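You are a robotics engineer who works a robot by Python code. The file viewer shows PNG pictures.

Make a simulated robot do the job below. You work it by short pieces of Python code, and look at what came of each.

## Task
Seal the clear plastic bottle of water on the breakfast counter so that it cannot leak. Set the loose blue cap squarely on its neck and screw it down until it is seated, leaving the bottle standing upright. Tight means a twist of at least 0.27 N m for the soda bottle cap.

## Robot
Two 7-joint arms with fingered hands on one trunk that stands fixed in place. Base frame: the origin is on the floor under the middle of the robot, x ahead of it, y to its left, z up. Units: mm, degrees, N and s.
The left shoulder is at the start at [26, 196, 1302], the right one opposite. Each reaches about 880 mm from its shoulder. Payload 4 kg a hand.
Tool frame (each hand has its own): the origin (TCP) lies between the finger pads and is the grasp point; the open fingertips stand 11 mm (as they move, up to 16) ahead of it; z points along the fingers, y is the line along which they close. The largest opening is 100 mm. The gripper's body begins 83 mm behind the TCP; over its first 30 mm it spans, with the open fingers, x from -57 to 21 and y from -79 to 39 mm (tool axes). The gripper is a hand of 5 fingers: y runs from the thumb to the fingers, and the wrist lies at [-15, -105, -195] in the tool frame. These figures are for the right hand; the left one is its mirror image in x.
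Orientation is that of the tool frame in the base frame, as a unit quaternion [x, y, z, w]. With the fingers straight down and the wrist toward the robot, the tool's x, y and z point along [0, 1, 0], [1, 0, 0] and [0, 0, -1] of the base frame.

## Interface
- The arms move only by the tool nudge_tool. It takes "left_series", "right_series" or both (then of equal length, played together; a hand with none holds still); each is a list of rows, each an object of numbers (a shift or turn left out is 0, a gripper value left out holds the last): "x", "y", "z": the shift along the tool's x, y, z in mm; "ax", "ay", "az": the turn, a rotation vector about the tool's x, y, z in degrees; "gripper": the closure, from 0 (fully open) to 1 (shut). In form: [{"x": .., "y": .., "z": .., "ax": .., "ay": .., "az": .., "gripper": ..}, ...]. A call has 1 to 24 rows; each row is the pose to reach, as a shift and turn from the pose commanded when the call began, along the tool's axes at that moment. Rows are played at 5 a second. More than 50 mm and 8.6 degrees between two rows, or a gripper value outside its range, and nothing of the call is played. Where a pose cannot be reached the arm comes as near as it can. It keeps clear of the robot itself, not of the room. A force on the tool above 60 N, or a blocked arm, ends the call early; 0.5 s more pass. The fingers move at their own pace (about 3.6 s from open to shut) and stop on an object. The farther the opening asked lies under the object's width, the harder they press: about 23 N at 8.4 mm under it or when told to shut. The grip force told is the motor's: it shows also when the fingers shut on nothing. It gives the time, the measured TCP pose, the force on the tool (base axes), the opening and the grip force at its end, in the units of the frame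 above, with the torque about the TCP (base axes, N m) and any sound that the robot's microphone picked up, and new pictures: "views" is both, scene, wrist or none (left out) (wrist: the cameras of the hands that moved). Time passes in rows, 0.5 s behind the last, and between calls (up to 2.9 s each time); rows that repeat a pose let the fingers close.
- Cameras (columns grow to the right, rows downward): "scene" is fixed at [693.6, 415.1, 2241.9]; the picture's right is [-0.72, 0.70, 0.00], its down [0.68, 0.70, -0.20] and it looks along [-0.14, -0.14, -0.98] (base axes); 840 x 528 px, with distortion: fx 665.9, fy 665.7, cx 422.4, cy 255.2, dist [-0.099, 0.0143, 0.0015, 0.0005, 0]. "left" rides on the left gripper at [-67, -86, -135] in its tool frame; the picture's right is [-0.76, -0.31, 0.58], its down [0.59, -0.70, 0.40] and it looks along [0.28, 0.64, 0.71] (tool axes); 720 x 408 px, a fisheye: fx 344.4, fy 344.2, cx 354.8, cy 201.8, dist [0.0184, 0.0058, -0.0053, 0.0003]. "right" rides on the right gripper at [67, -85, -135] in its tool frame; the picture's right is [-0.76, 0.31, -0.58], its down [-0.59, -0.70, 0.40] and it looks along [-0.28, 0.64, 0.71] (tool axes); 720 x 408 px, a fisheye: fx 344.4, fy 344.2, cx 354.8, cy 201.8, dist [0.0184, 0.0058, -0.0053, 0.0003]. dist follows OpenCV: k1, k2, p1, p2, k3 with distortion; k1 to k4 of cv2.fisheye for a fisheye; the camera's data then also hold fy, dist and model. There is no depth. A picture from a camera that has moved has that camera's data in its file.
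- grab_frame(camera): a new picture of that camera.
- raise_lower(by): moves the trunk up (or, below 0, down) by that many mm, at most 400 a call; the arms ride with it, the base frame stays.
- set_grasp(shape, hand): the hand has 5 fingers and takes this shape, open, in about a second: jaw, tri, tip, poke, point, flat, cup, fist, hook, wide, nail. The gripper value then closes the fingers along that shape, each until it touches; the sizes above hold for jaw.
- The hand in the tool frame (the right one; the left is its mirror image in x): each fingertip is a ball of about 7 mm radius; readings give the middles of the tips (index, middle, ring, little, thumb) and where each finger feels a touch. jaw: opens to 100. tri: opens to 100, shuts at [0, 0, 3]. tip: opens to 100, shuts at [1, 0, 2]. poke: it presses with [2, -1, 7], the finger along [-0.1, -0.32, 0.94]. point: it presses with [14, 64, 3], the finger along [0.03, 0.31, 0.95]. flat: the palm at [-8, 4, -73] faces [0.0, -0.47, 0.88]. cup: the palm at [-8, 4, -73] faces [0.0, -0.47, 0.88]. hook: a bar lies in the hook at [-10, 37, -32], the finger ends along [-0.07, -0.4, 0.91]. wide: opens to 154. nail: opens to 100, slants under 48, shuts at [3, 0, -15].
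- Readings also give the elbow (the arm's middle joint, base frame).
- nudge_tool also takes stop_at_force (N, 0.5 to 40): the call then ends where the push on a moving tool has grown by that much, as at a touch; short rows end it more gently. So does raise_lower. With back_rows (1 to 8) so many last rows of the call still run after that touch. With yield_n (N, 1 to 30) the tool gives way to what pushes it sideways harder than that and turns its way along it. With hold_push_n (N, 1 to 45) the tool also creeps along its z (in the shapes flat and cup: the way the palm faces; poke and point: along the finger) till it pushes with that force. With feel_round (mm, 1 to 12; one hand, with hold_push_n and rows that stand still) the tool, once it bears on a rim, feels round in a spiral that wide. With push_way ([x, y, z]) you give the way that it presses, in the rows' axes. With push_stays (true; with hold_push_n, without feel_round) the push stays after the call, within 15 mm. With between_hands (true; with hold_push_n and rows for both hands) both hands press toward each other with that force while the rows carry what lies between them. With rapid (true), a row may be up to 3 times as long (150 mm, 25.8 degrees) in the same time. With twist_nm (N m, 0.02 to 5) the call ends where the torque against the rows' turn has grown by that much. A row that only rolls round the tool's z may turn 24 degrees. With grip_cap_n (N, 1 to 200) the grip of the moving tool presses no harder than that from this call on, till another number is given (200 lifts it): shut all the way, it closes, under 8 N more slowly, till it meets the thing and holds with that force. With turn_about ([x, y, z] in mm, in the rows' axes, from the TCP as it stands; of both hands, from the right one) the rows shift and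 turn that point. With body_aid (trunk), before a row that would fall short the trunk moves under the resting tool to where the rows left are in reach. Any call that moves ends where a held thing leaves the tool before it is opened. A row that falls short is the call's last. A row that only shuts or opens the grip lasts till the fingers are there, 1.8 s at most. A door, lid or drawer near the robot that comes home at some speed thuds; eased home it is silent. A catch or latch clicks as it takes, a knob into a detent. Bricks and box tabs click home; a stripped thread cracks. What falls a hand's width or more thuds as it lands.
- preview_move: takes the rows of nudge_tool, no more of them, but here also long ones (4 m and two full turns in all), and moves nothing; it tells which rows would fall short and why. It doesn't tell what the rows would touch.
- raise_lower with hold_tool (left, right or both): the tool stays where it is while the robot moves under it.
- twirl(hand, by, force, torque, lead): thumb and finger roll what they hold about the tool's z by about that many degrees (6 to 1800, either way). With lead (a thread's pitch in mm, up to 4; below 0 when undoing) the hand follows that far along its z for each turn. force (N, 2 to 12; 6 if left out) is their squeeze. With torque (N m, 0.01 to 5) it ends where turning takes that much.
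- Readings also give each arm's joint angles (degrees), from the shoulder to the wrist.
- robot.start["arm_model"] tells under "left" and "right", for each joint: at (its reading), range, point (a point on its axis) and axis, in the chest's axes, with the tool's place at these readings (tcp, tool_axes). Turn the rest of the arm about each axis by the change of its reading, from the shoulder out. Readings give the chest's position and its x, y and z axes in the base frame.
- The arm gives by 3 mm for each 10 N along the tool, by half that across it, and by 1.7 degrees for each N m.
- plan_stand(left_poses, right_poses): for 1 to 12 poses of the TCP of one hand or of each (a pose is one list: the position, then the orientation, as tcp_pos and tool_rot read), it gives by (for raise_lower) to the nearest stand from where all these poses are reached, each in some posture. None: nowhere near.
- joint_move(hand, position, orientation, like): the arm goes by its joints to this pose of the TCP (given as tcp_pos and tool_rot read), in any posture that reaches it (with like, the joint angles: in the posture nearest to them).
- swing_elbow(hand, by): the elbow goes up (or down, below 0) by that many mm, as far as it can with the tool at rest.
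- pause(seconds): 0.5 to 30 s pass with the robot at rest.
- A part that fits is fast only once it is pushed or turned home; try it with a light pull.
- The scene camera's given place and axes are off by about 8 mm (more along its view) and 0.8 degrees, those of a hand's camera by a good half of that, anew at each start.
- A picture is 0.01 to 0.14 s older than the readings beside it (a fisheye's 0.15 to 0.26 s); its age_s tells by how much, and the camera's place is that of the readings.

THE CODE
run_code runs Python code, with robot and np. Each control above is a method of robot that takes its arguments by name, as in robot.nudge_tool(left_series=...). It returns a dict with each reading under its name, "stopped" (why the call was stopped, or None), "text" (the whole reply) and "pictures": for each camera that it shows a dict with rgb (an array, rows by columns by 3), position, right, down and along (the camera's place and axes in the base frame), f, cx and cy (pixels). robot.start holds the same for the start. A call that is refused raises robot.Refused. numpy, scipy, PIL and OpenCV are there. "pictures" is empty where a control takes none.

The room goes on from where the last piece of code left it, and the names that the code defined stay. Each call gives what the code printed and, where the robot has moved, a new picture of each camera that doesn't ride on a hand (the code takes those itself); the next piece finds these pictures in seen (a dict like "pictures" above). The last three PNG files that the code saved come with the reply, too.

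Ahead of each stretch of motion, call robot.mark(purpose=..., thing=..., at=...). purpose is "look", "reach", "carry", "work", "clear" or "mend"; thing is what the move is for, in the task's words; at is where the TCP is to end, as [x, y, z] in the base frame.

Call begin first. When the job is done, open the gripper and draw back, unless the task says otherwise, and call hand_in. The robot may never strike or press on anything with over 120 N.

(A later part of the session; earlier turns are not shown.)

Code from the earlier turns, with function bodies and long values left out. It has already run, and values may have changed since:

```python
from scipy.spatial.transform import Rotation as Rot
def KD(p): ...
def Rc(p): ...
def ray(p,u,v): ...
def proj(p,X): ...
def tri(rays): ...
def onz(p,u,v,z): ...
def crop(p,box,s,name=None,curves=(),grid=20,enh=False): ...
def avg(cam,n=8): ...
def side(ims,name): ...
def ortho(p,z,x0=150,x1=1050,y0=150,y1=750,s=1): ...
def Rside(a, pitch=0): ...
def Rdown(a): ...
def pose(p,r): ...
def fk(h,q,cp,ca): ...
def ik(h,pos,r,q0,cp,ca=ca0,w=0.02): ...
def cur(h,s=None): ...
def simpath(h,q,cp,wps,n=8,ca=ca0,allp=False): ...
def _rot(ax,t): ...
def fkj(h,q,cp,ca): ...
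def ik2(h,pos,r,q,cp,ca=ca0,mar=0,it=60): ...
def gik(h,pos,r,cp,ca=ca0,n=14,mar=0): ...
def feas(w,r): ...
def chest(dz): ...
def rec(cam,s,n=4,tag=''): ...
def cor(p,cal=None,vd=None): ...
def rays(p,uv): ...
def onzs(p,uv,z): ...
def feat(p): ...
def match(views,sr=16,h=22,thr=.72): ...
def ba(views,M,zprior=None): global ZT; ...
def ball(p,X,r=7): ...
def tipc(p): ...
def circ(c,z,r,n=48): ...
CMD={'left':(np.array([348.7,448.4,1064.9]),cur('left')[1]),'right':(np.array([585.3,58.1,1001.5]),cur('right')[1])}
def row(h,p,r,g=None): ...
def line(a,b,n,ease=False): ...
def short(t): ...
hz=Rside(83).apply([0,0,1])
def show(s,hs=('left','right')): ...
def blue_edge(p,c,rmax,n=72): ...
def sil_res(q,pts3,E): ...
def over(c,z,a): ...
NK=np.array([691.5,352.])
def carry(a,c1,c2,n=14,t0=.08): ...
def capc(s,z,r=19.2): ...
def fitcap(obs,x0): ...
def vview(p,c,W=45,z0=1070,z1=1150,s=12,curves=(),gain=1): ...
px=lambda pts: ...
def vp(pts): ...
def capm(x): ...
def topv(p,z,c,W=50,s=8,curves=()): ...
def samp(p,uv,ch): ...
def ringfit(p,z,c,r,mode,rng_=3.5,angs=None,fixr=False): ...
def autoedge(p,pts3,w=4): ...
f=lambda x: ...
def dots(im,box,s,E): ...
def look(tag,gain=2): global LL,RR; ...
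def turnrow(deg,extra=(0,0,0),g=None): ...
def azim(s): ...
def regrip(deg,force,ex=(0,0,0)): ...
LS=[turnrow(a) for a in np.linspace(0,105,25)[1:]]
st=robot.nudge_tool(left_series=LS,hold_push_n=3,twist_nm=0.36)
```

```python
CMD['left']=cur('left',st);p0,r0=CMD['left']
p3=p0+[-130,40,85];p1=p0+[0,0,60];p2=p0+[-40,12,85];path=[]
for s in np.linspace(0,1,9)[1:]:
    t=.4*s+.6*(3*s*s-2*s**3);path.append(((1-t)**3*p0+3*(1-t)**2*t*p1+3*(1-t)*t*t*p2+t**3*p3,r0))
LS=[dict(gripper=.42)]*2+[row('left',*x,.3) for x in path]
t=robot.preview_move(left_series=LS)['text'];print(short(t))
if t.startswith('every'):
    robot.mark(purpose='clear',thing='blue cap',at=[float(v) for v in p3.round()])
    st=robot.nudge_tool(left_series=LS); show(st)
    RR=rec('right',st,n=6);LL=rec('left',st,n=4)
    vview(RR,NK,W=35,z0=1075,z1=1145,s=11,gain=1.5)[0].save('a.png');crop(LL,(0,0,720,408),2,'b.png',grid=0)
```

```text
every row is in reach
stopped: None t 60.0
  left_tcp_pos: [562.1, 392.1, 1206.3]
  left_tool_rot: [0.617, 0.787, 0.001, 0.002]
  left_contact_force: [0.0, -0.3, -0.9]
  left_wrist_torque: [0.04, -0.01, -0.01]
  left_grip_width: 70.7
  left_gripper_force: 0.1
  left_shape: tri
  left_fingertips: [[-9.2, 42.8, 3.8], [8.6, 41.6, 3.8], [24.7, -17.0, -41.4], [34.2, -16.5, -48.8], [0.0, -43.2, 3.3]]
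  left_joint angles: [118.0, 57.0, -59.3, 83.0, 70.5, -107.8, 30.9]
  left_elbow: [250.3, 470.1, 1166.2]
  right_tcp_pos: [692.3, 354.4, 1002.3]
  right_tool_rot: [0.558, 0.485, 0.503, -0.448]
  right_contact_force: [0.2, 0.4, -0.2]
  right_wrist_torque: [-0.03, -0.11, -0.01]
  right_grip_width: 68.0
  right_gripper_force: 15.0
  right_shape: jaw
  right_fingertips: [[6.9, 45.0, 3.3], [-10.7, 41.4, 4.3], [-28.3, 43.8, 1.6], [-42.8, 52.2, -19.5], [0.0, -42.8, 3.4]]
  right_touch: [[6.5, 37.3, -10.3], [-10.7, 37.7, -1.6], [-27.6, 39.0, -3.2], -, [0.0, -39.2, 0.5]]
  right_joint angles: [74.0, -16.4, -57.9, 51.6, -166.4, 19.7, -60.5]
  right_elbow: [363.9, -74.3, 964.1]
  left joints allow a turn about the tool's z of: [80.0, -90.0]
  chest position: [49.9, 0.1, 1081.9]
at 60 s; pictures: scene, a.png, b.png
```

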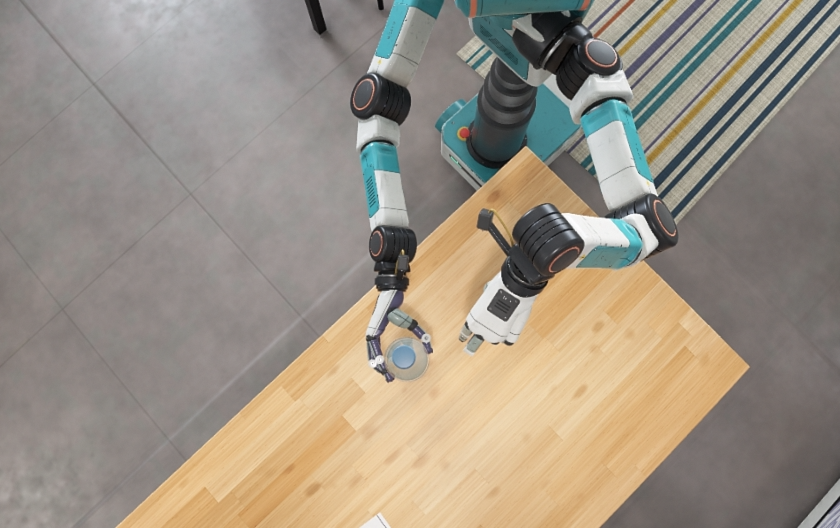

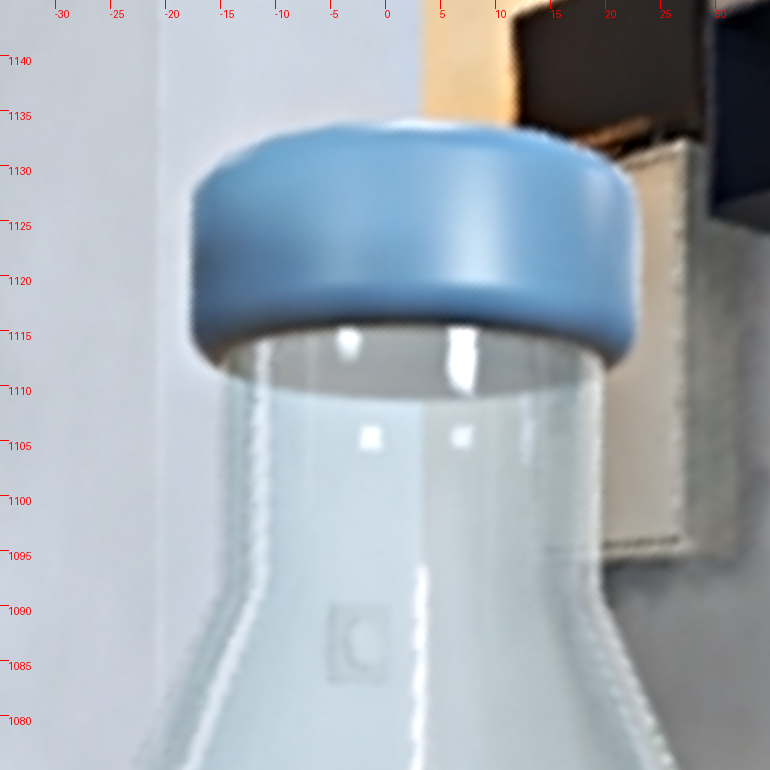

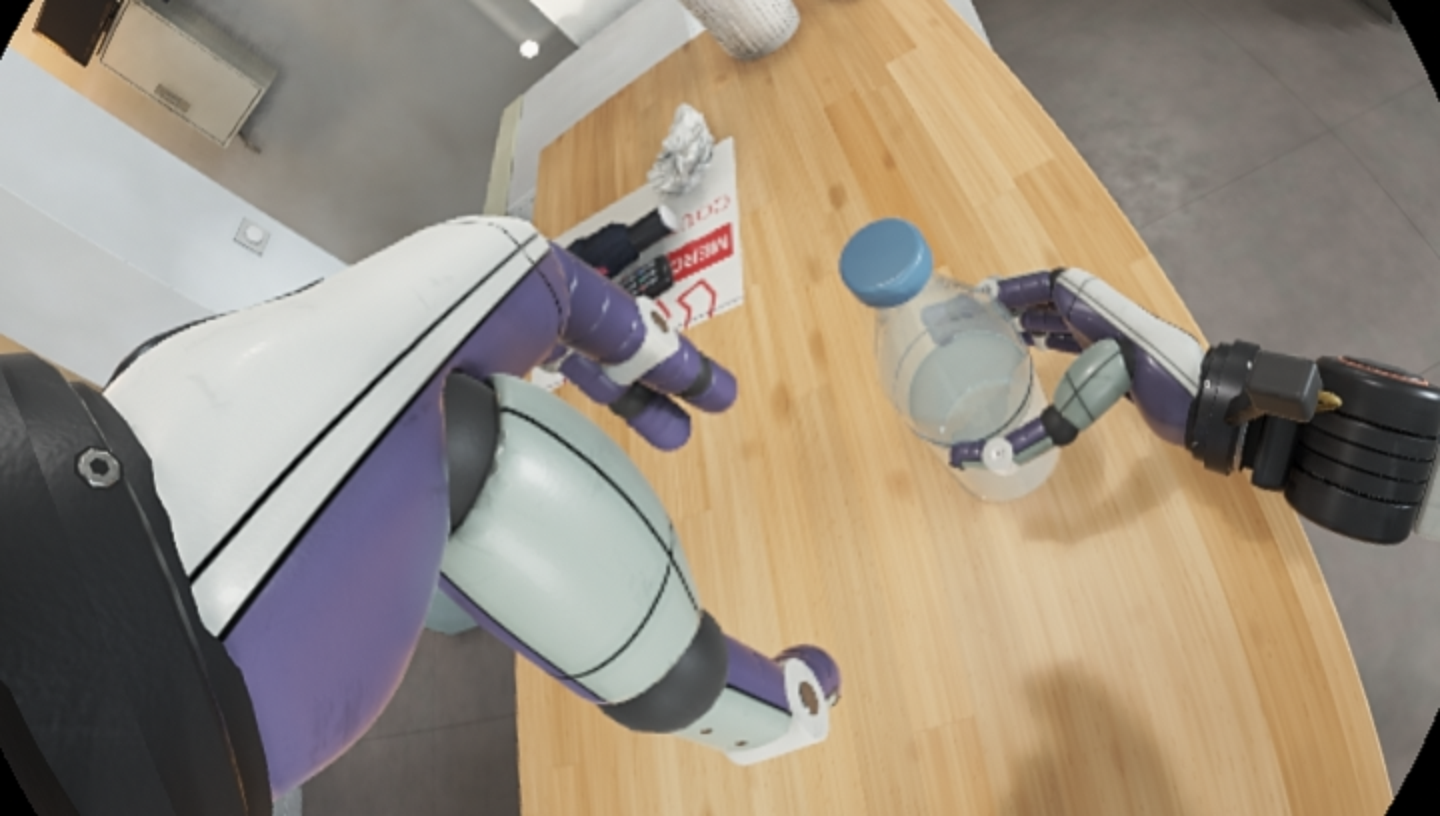

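```python
CMD['right']=cur('right',st);p0,r0=CMD['right']
w=(p0-150*hz+[0,0,15],r0)
RS=[dict(gripper=0)]*3+[row('right',*x,0) for x in line(CMD['right'],w,8,True)]
t=robot.preview_move(right_series=RS)['text'];print(t.split('\n')[0])
if not t.startswith('every'):
    w=(w[0],r0*Rot.from_euler('y',-6,degrees=True));RS=[dict(gripper=0)]*3+[row('right',*x,0) for x in line(CMD['right'],w,8,True)]
    t=robot.preview_move(right_series=RS)['text'];print(t.split('\n')[0])
if t.startswith('every'):
    robot.mark(purpose='clear',thing='bottle',at=[float(v) for v in w[0].round()])
    st=robot.nudge_tool(right_series=RS); show(st,('right',))
    RR=rec('right',st,n=4);LL=rec('left',st,n=4)
    crop(RR,(0,0,720,408),2,'a.png',grid=0);crop(LL,(0,0,720,408),2,'b.png',grid=0)
    for z,r,m in ((1007,40.2,'min'),(990,38,'up')):
        x,n,N=ringfit(LL,z,[691,350],r,m);print('L',z,x.round(2),n,N)
```

```text
every row is in reach
stopped: None t 63.8
  right_tcp_pos: [673.4, 204.4, 1017.2]
  right_tool_rot: [0.559, 0.485, 0.504, -0.446]
  right_contact_force: [0.1, -0.5, -0.2]
  right_wrist_torque: [0.05, 0.0, -0.01]
  right_grip_width: 99.9
  right_gripper_force: 0.1
  right_shape: jaw
  right_fingertips: [[6.0, 56.2, -0.1], [-10.7, 57.5, 3.6], [-27.2, 57.6, 0.5], [-43.0, 53.2, -21.6], [0.4, -58.2, 2.7]]
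  right_joint angles: [71.5, 11.1, -61.5, 85.8, -158.3, 28.9, -56.3]
  right_elbow: [372.3, -234.2, 941.1]
  right joints allow a turn about the tool's z of: [120.0, -100.0]
  chest position: [49.9, 0.1, 1081.6]
L 1007 [691.3  349.81  40.16] 64 84
L 990 [691.71 349.79  38.1 ] 60 89
at 64 s; pictures: scene, a.png, b.png
```

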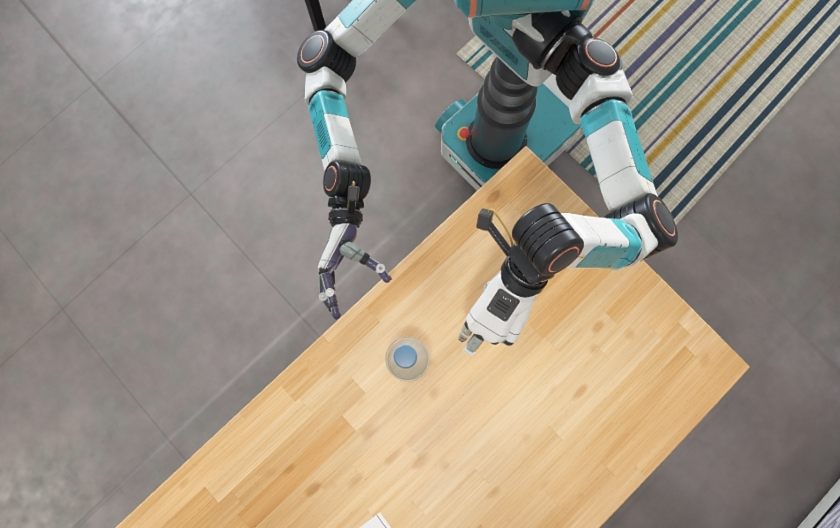

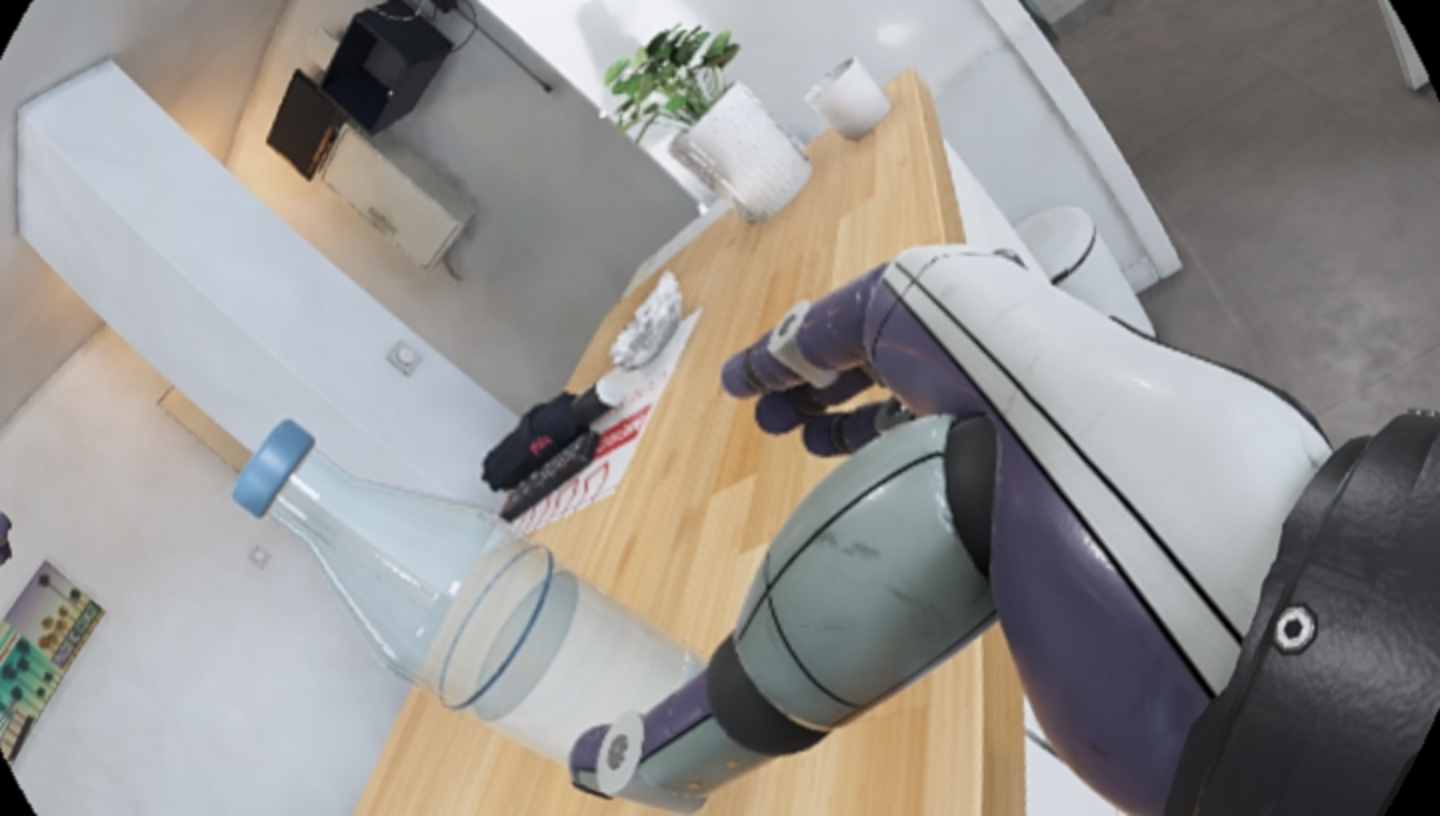

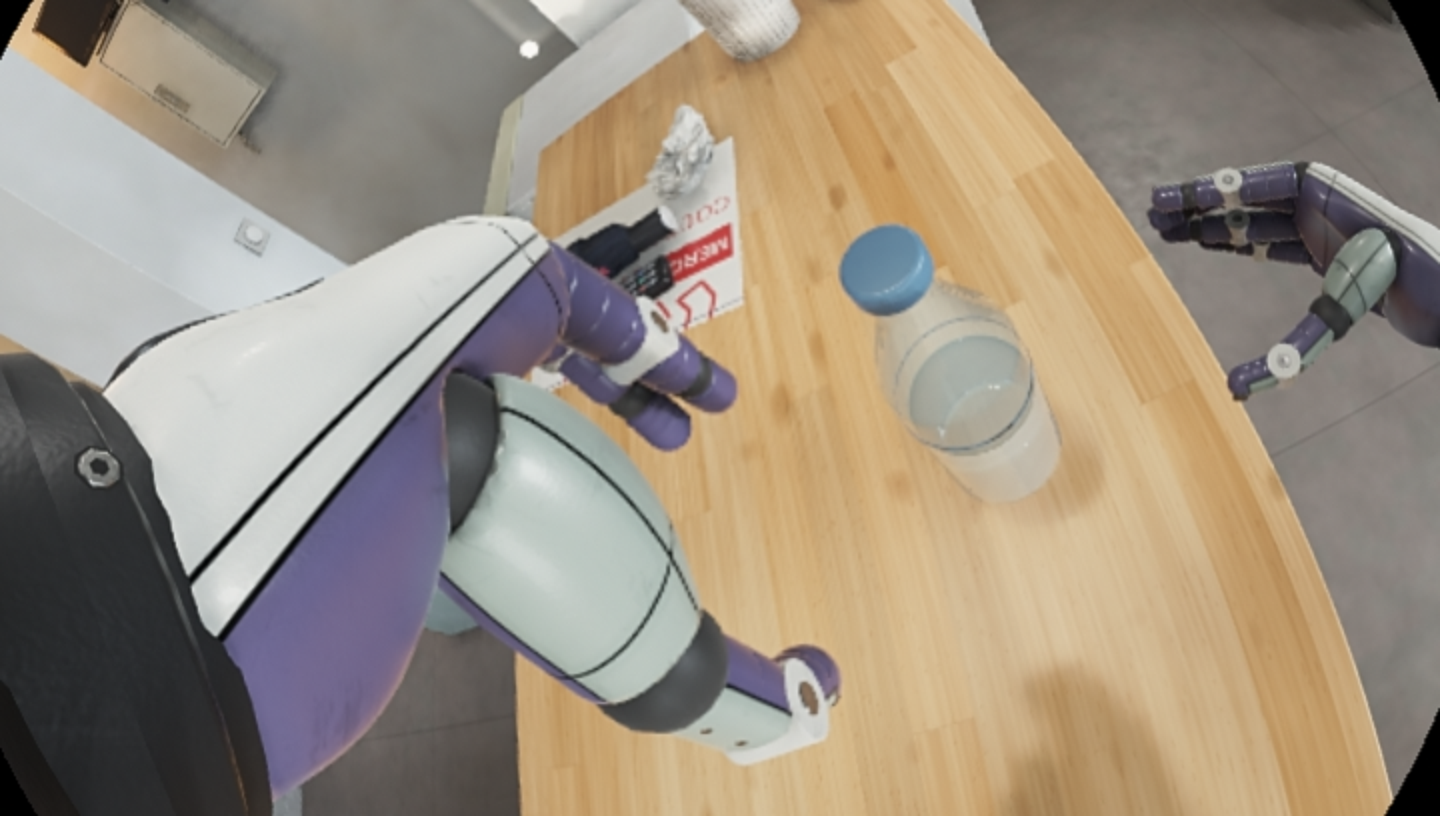

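Request:
hand_in()

```text
Handed in.
```

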